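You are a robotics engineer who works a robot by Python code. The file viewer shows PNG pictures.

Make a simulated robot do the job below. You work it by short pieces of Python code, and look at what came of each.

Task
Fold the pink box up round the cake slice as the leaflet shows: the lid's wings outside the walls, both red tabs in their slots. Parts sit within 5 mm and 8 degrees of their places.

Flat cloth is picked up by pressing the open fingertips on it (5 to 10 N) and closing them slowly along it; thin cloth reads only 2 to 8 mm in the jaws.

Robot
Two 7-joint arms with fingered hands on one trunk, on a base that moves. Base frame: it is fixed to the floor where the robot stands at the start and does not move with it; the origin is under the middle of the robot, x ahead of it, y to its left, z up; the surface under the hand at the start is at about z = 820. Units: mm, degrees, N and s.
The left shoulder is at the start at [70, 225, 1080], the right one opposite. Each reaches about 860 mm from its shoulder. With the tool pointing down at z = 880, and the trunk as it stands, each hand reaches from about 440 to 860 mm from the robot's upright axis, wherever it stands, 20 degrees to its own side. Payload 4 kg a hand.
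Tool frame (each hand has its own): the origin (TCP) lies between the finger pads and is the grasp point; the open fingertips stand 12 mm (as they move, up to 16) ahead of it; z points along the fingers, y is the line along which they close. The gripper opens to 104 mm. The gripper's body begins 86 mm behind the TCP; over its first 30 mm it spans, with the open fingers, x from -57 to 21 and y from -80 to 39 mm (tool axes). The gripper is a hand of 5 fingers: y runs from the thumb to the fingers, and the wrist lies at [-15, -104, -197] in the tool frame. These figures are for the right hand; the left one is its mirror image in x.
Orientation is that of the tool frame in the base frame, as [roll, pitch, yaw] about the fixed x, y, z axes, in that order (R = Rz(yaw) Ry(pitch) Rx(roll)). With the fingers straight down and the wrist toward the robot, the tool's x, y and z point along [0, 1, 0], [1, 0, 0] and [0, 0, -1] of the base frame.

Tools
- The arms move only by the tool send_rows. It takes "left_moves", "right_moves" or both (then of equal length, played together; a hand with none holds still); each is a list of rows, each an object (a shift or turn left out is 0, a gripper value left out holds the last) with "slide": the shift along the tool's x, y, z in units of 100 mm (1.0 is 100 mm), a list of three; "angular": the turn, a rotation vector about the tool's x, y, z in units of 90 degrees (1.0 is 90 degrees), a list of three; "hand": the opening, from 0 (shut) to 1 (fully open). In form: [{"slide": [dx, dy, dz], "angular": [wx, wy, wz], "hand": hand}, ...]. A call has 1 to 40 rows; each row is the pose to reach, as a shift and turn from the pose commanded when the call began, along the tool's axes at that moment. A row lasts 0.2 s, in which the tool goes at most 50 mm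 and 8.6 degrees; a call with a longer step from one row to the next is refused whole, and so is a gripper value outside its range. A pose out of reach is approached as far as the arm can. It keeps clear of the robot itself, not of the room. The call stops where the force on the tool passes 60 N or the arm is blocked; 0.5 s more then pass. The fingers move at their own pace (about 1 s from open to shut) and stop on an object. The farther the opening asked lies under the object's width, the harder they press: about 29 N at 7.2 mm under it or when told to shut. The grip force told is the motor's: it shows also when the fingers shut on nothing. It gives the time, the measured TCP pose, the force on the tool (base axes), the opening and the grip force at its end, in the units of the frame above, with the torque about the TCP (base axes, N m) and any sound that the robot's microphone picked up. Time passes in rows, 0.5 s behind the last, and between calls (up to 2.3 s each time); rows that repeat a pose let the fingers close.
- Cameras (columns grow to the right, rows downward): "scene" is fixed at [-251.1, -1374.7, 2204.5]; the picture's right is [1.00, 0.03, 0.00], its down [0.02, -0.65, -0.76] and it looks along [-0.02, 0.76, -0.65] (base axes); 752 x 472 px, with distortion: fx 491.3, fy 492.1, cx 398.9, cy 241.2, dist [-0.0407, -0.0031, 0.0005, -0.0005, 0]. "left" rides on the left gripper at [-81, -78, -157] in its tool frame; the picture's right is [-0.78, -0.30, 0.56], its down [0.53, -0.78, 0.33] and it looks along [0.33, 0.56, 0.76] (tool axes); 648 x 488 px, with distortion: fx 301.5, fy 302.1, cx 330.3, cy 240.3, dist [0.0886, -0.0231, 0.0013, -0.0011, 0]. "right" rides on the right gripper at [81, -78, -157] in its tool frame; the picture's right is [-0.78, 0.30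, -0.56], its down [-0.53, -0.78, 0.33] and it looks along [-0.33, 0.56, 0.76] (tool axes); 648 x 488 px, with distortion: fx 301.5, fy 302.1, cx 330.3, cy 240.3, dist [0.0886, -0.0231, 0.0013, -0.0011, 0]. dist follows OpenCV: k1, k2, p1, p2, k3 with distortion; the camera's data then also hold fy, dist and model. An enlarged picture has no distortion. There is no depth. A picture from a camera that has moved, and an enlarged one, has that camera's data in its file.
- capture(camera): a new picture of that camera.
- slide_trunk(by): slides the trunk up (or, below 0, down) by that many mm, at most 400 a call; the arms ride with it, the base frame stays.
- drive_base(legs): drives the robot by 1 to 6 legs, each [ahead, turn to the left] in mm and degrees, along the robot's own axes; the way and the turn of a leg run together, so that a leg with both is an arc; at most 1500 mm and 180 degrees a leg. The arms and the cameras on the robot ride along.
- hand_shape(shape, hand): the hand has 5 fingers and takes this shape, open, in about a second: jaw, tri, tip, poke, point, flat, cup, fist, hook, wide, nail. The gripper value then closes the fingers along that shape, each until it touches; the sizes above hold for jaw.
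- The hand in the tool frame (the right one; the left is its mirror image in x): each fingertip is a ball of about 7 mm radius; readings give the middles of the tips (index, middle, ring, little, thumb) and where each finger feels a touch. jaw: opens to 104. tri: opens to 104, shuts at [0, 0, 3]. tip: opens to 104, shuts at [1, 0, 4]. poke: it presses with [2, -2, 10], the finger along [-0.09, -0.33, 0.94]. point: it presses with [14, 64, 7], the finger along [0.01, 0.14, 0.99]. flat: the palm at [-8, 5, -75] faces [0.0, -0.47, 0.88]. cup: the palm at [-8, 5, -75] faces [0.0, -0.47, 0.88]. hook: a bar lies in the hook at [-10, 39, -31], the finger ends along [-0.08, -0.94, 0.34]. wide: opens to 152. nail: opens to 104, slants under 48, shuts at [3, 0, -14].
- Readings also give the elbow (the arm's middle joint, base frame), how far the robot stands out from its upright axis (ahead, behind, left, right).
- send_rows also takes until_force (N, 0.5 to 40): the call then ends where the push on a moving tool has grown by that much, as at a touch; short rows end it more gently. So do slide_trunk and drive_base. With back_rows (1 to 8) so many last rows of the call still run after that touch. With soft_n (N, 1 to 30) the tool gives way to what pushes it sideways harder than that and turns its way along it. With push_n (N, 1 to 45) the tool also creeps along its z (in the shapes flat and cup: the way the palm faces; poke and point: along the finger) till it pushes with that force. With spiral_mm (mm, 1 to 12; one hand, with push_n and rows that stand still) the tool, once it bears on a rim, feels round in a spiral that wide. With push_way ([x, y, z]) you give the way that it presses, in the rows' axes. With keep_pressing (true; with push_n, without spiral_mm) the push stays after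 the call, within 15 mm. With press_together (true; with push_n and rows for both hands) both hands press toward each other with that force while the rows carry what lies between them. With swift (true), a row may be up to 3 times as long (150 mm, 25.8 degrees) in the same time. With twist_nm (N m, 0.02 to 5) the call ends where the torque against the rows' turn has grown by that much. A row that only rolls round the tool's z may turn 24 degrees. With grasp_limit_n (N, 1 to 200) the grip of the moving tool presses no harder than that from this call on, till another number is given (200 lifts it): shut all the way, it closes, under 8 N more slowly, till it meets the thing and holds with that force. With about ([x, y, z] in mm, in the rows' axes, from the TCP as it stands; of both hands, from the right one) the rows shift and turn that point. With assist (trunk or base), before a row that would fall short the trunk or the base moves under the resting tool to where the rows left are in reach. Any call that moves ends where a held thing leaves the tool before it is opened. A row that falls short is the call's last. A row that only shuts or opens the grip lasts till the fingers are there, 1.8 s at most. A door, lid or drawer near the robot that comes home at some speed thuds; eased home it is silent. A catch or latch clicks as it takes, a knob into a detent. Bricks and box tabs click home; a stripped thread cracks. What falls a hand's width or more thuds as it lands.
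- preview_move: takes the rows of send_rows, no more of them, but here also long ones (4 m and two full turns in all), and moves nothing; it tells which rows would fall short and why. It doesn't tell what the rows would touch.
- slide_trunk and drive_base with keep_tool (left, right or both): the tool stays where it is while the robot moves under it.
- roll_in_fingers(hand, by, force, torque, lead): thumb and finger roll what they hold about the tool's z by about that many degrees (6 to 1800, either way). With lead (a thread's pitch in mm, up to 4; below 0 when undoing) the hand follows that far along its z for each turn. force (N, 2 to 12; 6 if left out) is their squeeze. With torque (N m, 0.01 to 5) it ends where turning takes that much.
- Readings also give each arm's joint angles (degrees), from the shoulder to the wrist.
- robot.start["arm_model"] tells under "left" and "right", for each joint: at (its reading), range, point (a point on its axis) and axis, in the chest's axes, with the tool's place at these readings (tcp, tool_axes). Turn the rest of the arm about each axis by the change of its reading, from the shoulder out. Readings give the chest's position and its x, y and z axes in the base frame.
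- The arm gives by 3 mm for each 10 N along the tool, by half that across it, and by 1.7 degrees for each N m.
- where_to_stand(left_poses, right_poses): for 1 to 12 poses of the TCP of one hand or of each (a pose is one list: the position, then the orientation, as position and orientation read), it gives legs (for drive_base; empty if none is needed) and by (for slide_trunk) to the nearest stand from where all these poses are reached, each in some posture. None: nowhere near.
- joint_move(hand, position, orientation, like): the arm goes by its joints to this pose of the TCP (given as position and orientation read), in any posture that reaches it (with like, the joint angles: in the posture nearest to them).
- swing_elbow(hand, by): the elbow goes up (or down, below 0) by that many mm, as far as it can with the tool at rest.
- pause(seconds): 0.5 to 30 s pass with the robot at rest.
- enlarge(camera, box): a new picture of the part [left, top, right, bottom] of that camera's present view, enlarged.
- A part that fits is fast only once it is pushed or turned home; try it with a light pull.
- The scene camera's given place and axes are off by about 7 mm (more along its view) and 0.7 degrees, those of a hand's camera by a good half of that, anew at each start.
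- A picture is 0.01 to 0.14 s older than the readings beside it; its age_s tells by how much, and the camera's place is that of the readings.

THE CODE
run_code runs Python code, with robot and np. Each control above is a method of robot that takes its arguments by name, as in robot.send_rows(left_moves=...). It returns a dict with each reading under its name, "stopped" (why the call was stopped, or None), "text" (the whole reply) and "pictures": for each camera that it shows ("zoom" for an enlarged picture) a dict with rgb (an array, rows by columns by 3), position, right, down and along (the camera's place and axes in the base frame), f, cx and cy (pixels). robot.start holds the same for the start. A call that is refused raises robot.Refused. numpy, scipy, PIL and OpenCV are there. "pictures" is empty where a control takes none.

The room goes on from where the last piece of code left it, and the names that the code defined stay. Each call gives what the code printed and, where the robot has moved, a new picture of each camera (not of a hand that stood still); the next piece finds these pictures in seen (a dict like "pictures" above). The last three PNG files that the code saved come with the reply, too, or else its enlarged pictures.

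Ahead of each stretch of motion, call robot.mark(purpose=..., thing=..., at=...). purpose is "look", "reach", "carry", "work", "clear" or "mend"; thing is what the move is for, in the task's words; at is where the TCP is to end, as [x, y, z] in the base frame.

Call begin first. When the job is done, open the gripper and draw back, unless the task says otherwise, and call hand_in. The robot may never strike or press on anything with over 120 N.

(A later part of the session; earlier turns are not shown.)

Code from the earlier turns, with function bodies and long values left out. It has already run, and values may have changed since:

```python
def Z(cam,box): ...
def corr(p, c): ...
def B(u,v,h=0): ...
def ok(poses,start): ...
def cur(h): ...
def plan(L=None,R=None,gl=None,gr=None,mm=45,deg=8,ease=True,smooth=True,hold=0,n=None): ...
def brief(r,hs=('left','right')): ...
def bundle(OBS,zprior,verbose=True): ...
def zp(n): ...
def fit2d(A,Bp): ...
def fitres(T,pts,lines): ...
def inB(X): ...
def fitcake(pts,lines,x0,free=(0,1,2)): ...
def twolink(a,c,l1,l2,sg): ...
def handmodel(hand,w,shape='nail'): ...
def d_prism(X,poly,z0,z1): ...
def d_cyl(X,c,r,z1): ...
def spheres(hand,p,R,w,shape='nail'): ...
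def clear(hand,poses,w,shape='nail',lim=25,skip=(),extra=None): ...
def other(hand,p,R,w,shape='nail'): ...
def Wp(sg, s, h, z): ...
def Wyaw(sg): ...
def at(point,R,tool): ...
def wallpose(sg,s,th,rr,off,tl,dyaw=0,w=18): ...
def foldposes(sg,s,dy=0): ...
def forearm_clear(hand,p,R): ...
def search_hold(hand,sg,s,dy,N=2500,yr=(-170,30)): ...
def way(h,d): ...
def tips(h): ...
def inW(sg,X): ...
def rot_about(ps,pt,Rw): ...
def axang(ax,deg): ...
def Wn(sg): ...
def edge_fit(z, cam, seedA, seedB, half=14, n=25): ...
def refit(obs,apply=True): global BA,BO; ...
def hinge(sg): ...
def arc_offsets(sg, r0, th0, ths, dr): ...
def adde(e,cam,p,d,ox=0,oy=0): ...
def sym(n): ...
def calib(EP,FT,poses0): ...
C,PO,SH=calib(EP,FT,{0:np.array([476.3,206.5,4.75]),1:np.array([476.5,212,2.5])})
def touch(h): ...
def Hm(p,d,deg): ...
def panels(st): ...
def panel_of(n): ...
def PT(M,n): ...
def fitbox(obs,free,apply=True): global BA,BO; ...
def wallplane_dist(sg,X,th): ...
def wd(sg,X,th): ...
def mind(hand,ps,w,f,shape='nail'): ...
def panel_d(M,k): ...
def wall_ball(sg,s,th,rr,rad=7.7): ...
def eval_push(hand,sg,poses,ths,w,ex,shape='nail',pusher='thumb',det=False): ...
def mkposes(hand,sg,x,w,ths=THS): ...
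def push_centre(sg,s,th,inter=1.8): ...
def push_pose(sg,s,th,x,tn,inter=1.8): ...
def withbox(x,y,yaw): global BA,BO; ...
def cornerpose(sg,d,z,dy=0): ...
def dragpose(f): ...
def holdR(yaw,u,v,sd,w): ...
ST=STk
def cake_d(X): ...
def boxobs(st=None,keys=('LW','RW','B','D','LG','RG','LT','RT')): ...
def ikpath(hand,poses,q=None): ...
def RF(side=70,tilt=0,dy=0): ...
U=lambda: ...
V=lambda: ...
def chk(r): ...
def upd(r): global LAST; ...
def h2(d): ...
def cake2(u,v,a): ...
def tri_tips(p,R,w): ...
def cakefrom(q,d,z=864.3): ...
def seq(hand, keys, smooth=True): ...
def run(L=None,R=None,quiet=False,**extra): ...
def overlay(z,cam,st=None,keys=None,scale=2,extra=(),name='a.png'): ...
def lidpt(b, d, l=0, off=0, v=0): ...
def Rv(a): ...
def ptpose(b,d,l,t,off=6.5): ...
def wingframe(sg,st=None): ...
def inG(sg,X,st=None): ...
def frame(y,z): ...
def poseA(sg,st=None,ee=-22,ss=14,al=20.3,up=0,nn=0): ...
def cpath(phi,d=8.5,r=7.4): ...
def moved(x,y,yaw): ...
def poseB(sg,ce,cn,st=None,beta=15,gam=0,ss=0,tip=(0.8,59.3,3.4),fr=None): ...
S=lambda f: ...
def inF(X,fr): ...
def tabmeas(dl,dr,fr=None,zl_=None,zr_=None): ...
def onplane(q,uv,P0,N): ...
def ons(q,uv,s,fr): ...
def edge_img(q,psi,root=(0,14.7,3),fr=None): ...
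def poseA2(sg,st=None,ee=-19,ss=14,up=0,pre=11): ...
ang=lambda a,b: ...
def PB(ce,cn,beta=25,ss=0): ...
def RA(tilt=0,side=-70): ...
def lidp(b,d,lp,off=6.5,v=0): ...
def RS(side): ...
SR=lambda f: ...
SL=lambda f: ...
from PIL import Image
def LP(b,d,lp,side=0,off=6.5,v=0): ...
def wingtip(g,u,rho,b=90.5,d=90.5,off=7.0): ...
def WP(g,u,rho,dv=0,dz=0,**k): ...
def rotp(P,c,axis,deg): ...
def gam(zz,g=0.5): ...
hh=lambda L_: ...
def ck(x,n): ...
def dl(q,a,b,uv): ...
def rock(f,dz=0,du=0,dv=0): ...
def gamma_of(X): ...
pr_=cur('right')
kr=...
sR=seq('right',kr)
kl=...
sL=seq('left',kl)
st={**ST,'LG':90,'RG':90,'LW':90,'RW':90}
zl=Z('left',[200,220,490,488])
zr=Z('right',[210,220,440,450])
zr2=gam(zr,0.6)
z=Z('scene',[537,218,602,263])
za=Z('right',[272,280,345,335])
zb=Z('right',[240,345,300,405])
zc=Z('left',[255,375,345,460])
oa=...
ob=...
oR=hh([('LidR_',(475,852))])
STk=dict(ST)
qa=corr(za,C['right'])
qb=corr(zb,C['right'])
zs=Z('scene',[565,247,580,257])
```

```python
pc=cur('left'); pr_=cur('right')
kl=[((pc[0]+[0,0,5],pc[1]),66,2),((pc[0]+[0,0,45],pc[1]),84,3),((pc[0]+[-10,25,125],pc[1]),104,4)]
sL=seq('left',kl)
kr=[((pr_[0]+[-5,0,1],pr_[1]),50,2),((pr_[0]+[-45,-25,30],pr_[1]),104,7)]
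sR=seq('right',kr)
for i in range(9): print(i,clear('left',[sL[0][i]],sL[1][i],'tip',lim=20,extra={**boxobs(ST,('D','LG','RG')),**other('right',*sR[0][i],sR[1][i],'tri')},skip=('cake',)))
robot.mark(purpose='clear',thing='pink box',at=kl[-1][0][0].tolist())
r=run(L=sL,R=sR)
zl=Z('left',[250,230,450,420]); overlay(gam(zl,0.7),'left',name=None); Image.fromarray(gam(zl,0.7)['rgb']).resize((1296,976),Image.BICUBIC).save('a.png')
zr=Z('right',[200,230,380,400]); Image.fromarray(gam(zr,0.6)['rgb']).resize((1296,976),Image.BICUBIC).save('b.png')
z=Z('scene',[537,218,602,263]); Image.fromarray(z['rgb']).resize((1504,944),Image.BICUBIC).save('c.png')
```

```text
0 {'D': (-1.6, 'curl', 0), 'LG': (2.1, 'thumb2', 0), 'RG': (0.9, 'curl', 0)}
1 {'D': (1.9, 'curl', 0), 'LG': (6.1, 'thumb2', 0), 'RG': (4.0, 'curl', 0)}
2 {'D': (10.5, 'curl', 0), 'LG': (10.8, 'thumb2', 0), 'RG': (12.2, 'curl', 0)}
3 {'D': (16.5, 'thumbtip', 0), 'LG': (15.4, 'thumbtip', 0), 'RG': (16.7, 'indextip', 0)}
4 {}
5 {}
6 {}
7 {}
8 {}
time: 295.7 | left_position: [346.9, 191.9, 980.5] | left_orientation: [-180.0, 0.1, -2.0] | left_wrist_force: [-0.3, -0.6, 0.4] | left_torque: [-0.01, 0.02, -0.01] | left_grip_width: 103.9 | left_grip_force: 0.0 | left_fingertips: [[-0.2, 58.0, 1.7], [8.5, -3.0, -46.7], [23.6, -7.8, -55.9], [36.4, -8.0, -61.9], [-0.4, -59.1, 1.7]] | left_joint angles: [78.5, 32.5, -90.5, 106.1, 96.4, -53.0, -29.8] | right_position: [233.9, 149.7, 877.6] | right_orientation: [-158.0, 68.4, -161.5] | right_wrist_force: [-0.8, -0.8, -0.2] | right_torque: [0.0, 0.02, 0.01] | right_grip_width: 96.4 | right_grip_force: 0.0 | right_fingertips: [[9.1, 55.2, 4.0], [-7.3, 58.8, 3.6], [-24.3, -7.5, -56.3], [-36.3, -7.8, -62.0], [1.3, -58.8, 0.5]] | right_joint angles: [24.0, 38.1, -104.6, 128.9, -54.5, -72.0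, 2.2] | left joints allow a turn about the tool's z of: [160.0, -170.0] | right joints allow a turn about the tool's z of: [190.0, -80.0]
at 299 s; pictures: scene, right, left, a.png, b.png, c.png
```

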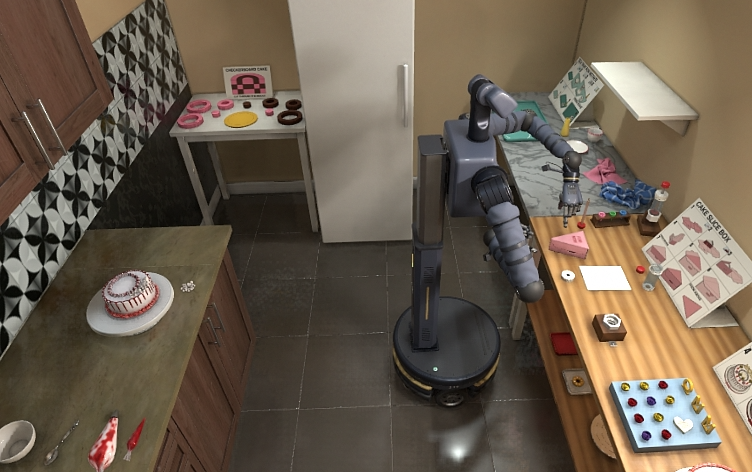

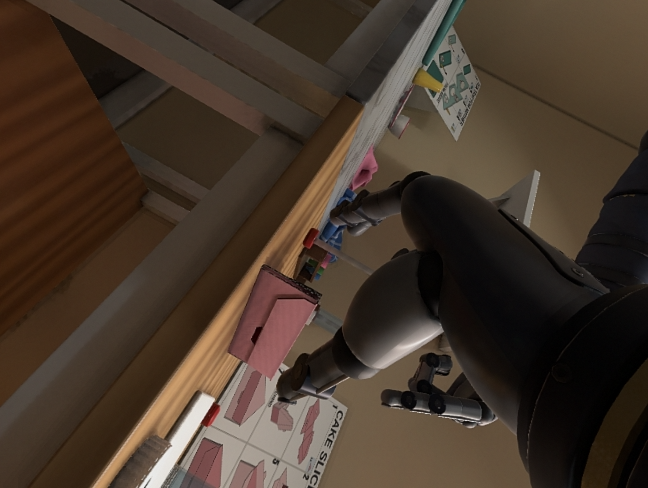

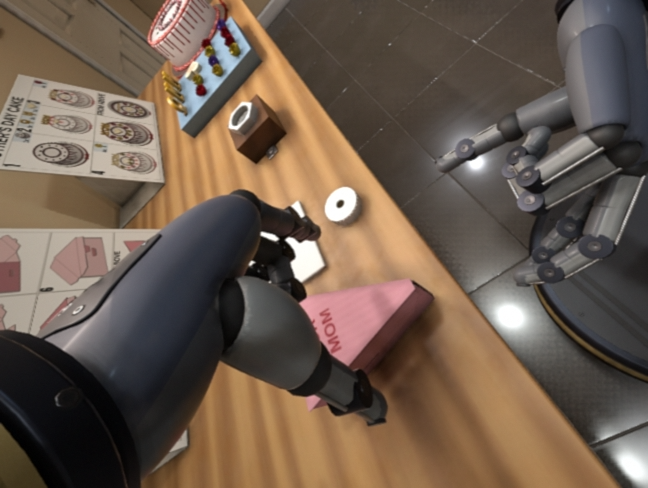

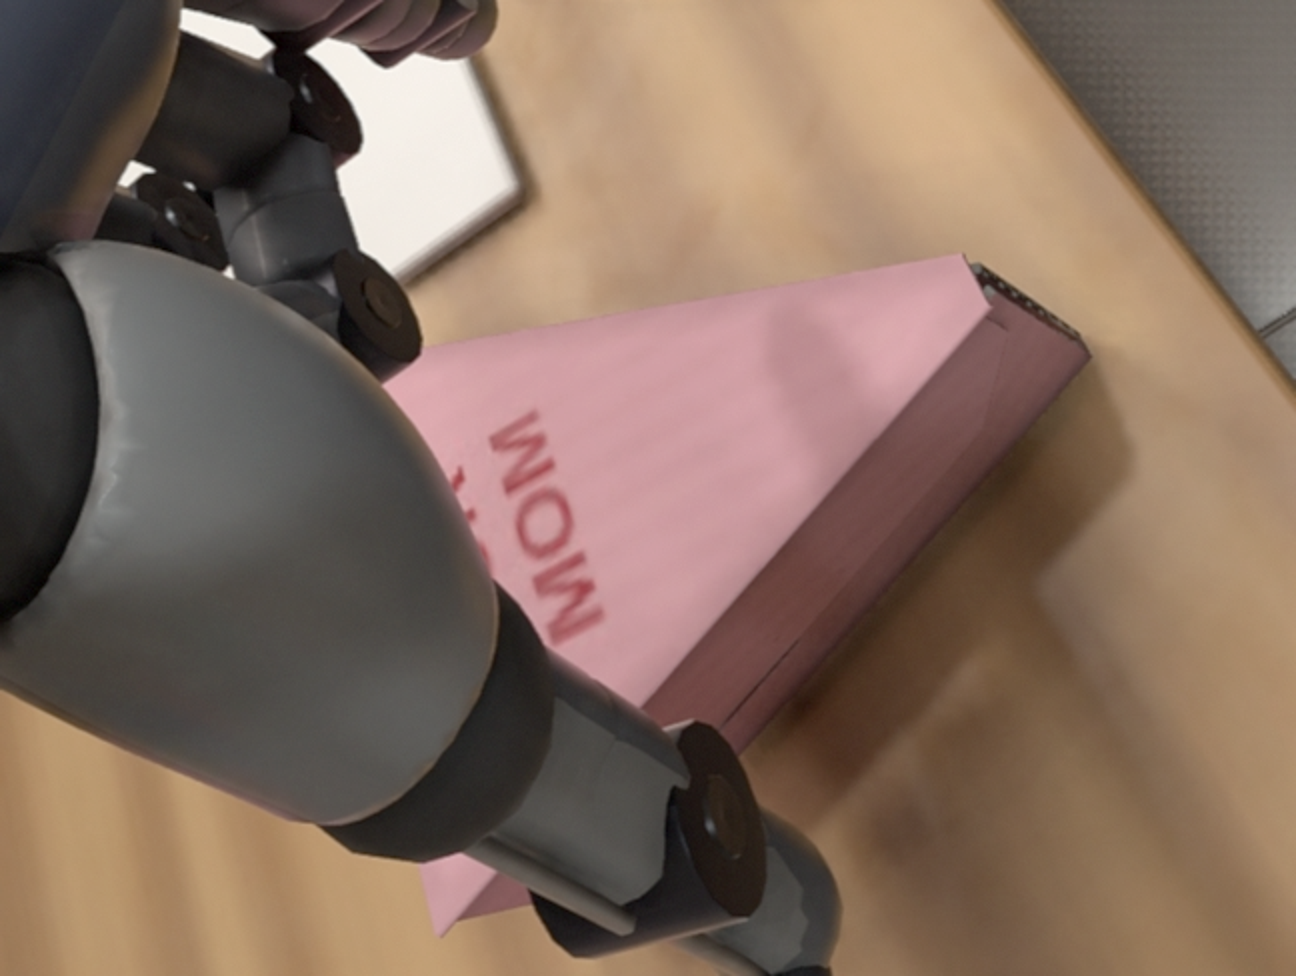

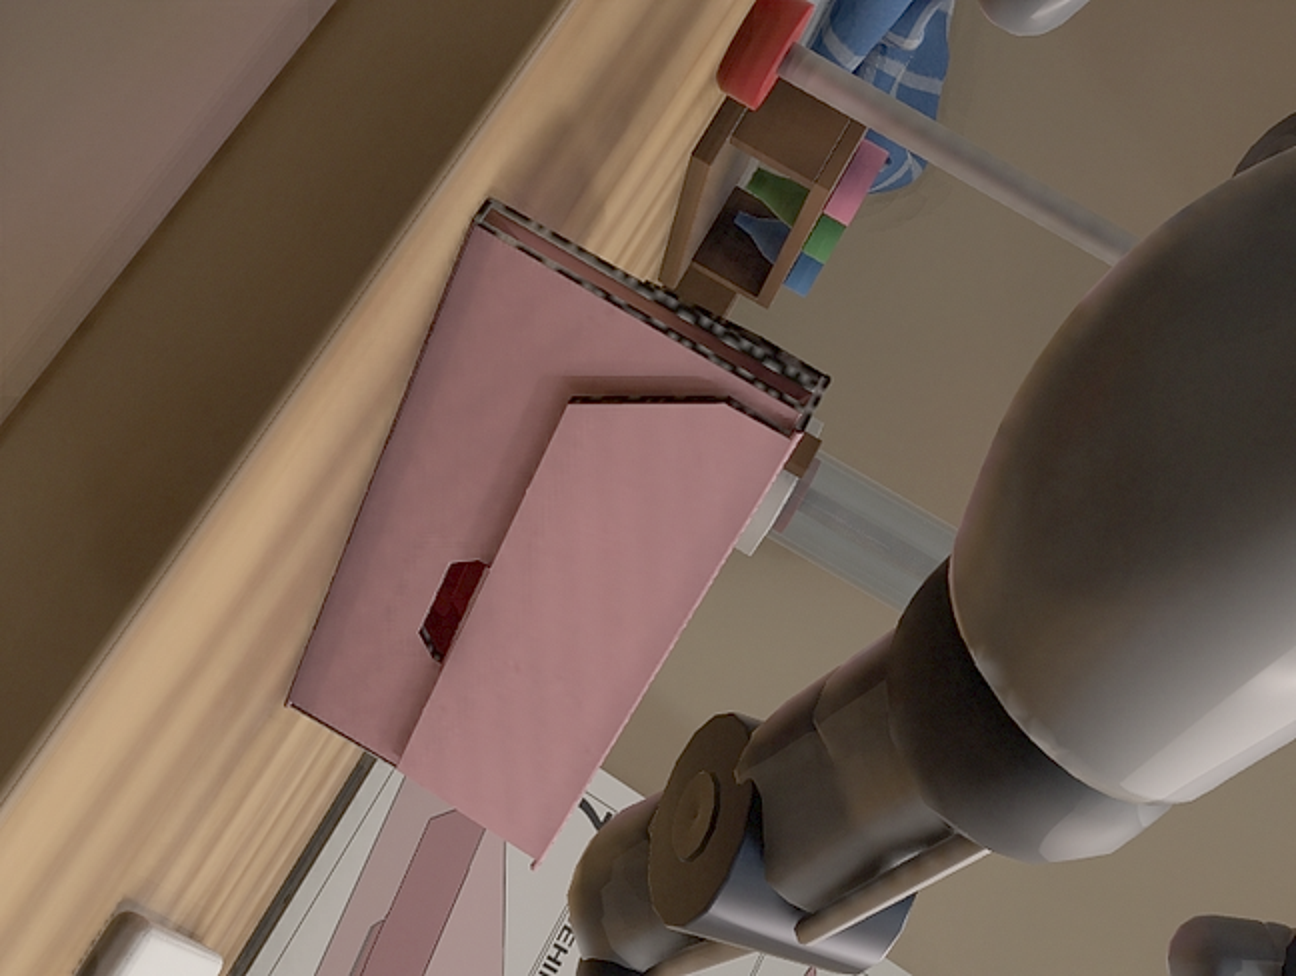

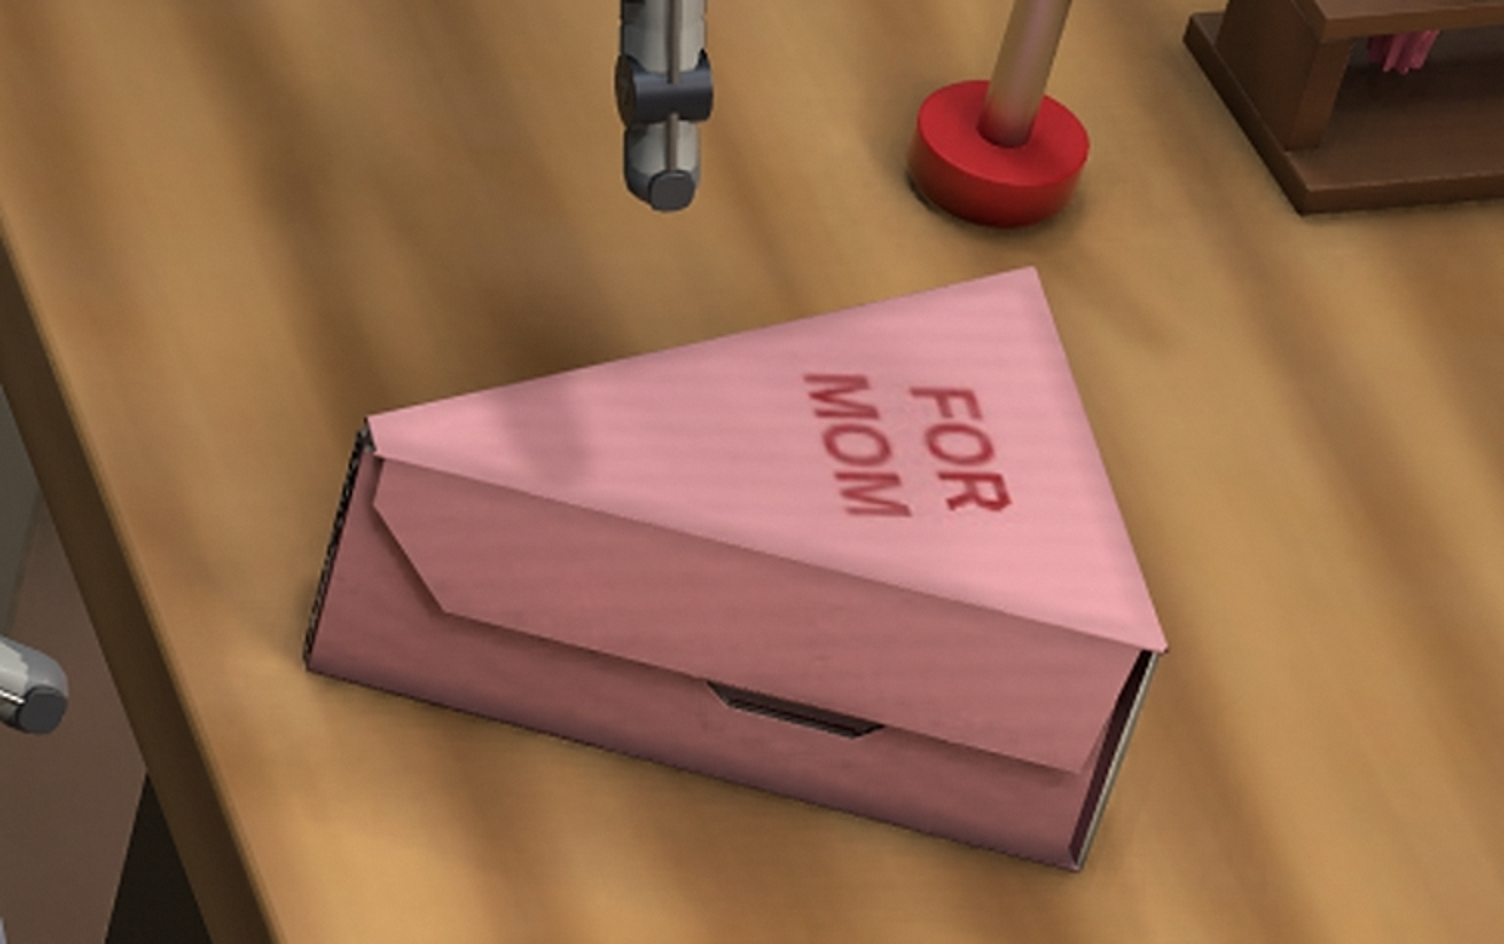

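```python
oS=h2({'apexR_':(308,668),'FbR_':(1078,869),'LidR_':(1167,648),'LidL_':(1034,266),'TipL_':(369,417),'TipR_':(376,454),'RGbo_':(1078,774),'RGfo_':(448,611),'RGch_':(375,507)})
oR=hh([('apexR_',(473,219)),('apexL_',(488,196)),('FbR_',(285,704)),('RGbo_',(397,769)),('LidR_',(534,868)),('RGfo_',(568,405)),('RGch_',(724,402)),('TipR_',(802,431)),('TipL_',(831,379)),('RS4_',(450,561)),('RS3_',(418,630)),('RWfh-RWfo',(795,414)),('LWfh-LWfo',(808,396))])
oL=h2({'TipR_':(964,253),'TipL_':(991,308),'apexL_':(1091,353),'LidL_':(441,937),'LGch_':(1003,328),'LGfo_':(983,420)})
fitbox([(z,'scene',oS,0,0)],['x','y','yaw','B','D','RG'],apply=False)
fitbox([(zr,'right',oR,0,0)],['y','yaw','dz','B','D','RG','RW','LW'],apply=False)
fitbox([(zl,'left',oL,0,0)],['x','y','yaw','B','LG'],apply=False)
a0=robot.start['pictures']['scene']['rgb']; a1=robot.capture(camera='scene')['pictures']['scene']['rgb']
im=np.hstack([a0[150:470,480:752],a1[150:470,480:752]]); Image.fromarray(im).resize((im.shape[1]*3,im.shape[0]*3),Image.BICUBIC).save('a.png')
zz=Z('scene',[635,190,752,335]); Image.fromarray(zz['rgb']).resize((1504,944),Image.BICUBIC).save('b.png')
```

```text
{'x': '456.1±0.5', 'y': '165.2±0.6', 'yaw': '-2.1±0.3', 'B': '88.3±0.5', 'D': '92.6±0.6', 'RG': '89.9±1.5'} res [0.3, 0.6, -0.4, 1.7, 0.1, -0.7, 0.6, -0.5, -0.2, -0.1, 0.2, -0.5, 0.5, -0.5, -0.7, 0.4, -0.6, 0.1]
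{'y': '167.2±0.4', 'yaw': '-1.6±0.2', 'dz': '0.7±0.3', 'B': '87.2±1.4', 'D': '93.9±1.4', 'RG': '89.3±1.0', 'RW': '87.6±1.2', 'LW': '90.8±0.7'} res [0.1, -1.0, -0.4, -0.1, -0.4, -1.2, 1.1, 0.2, 2.7, 0.4, -0.3, 0.0, -0.4, 0.2, 0.1, 0.4, 0.3, -0.3, -0.6, 0.3, -0.7, 0.8, 0.7, 0.0]
{'x': '452.1±0.5', 'y': '168.0±0.5', 'yaw': '-1.5±0.3', 'B': '88.5±0.4', 'LG': '93.6±1.2'} res [-0.2, -0.3, 0.0, -0.7, 0.1, 0.2, -0.4, 0.2, 1.6, 0.2, -0.6, 0.2]
at 302 s; pictures: a.png, b.png
```

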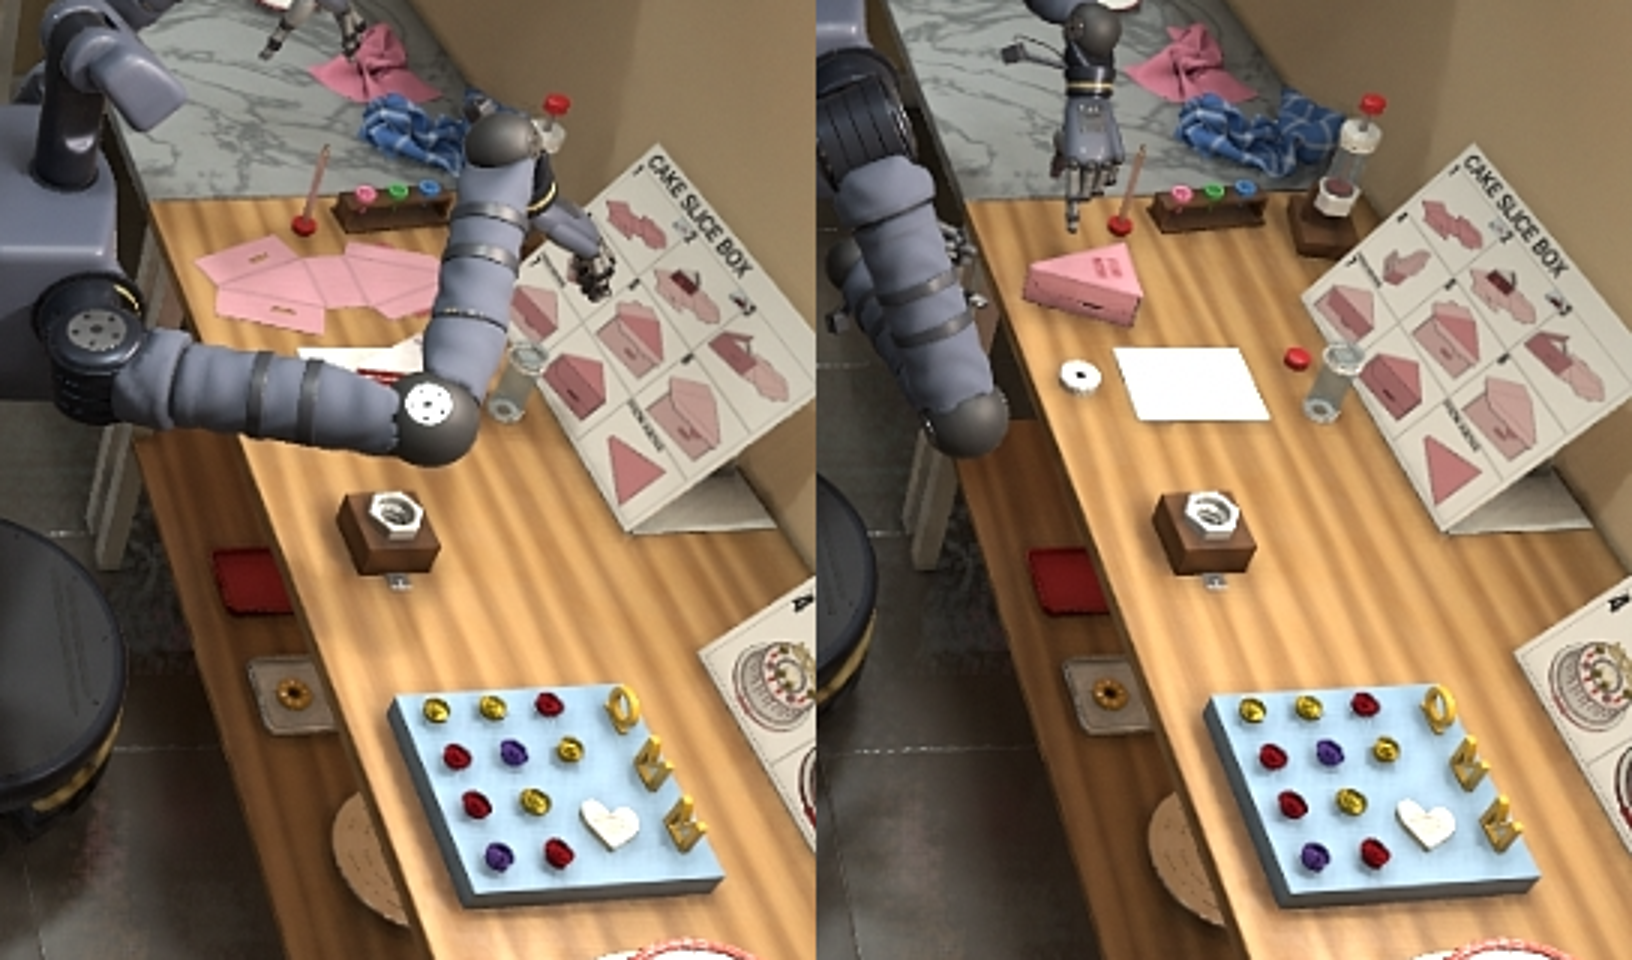

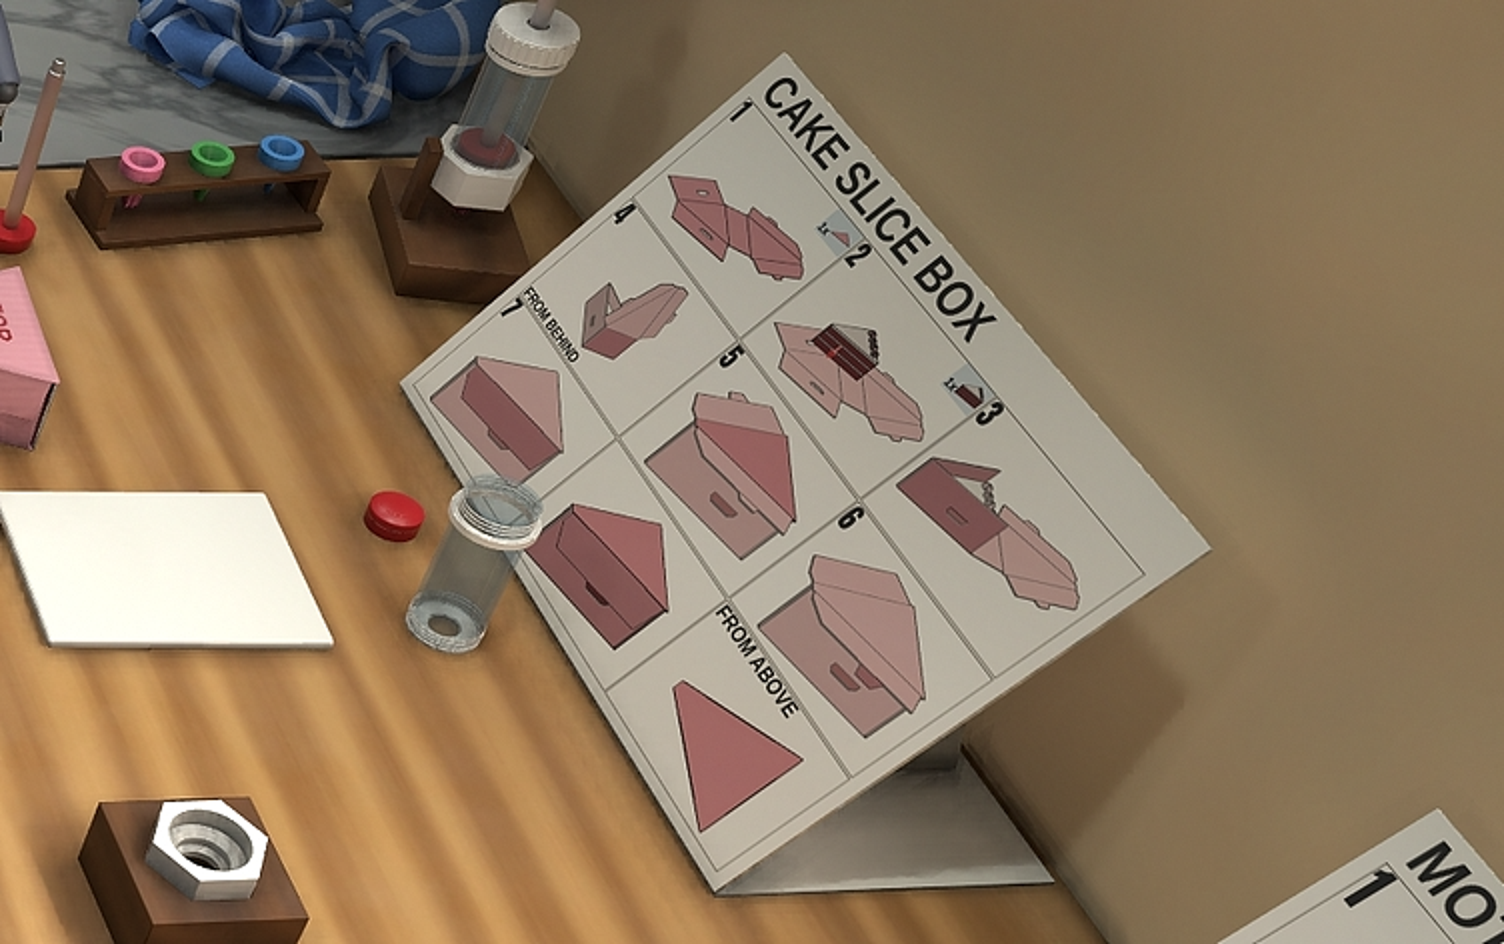

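Request:
hand_in()

```text
Handed in.
```

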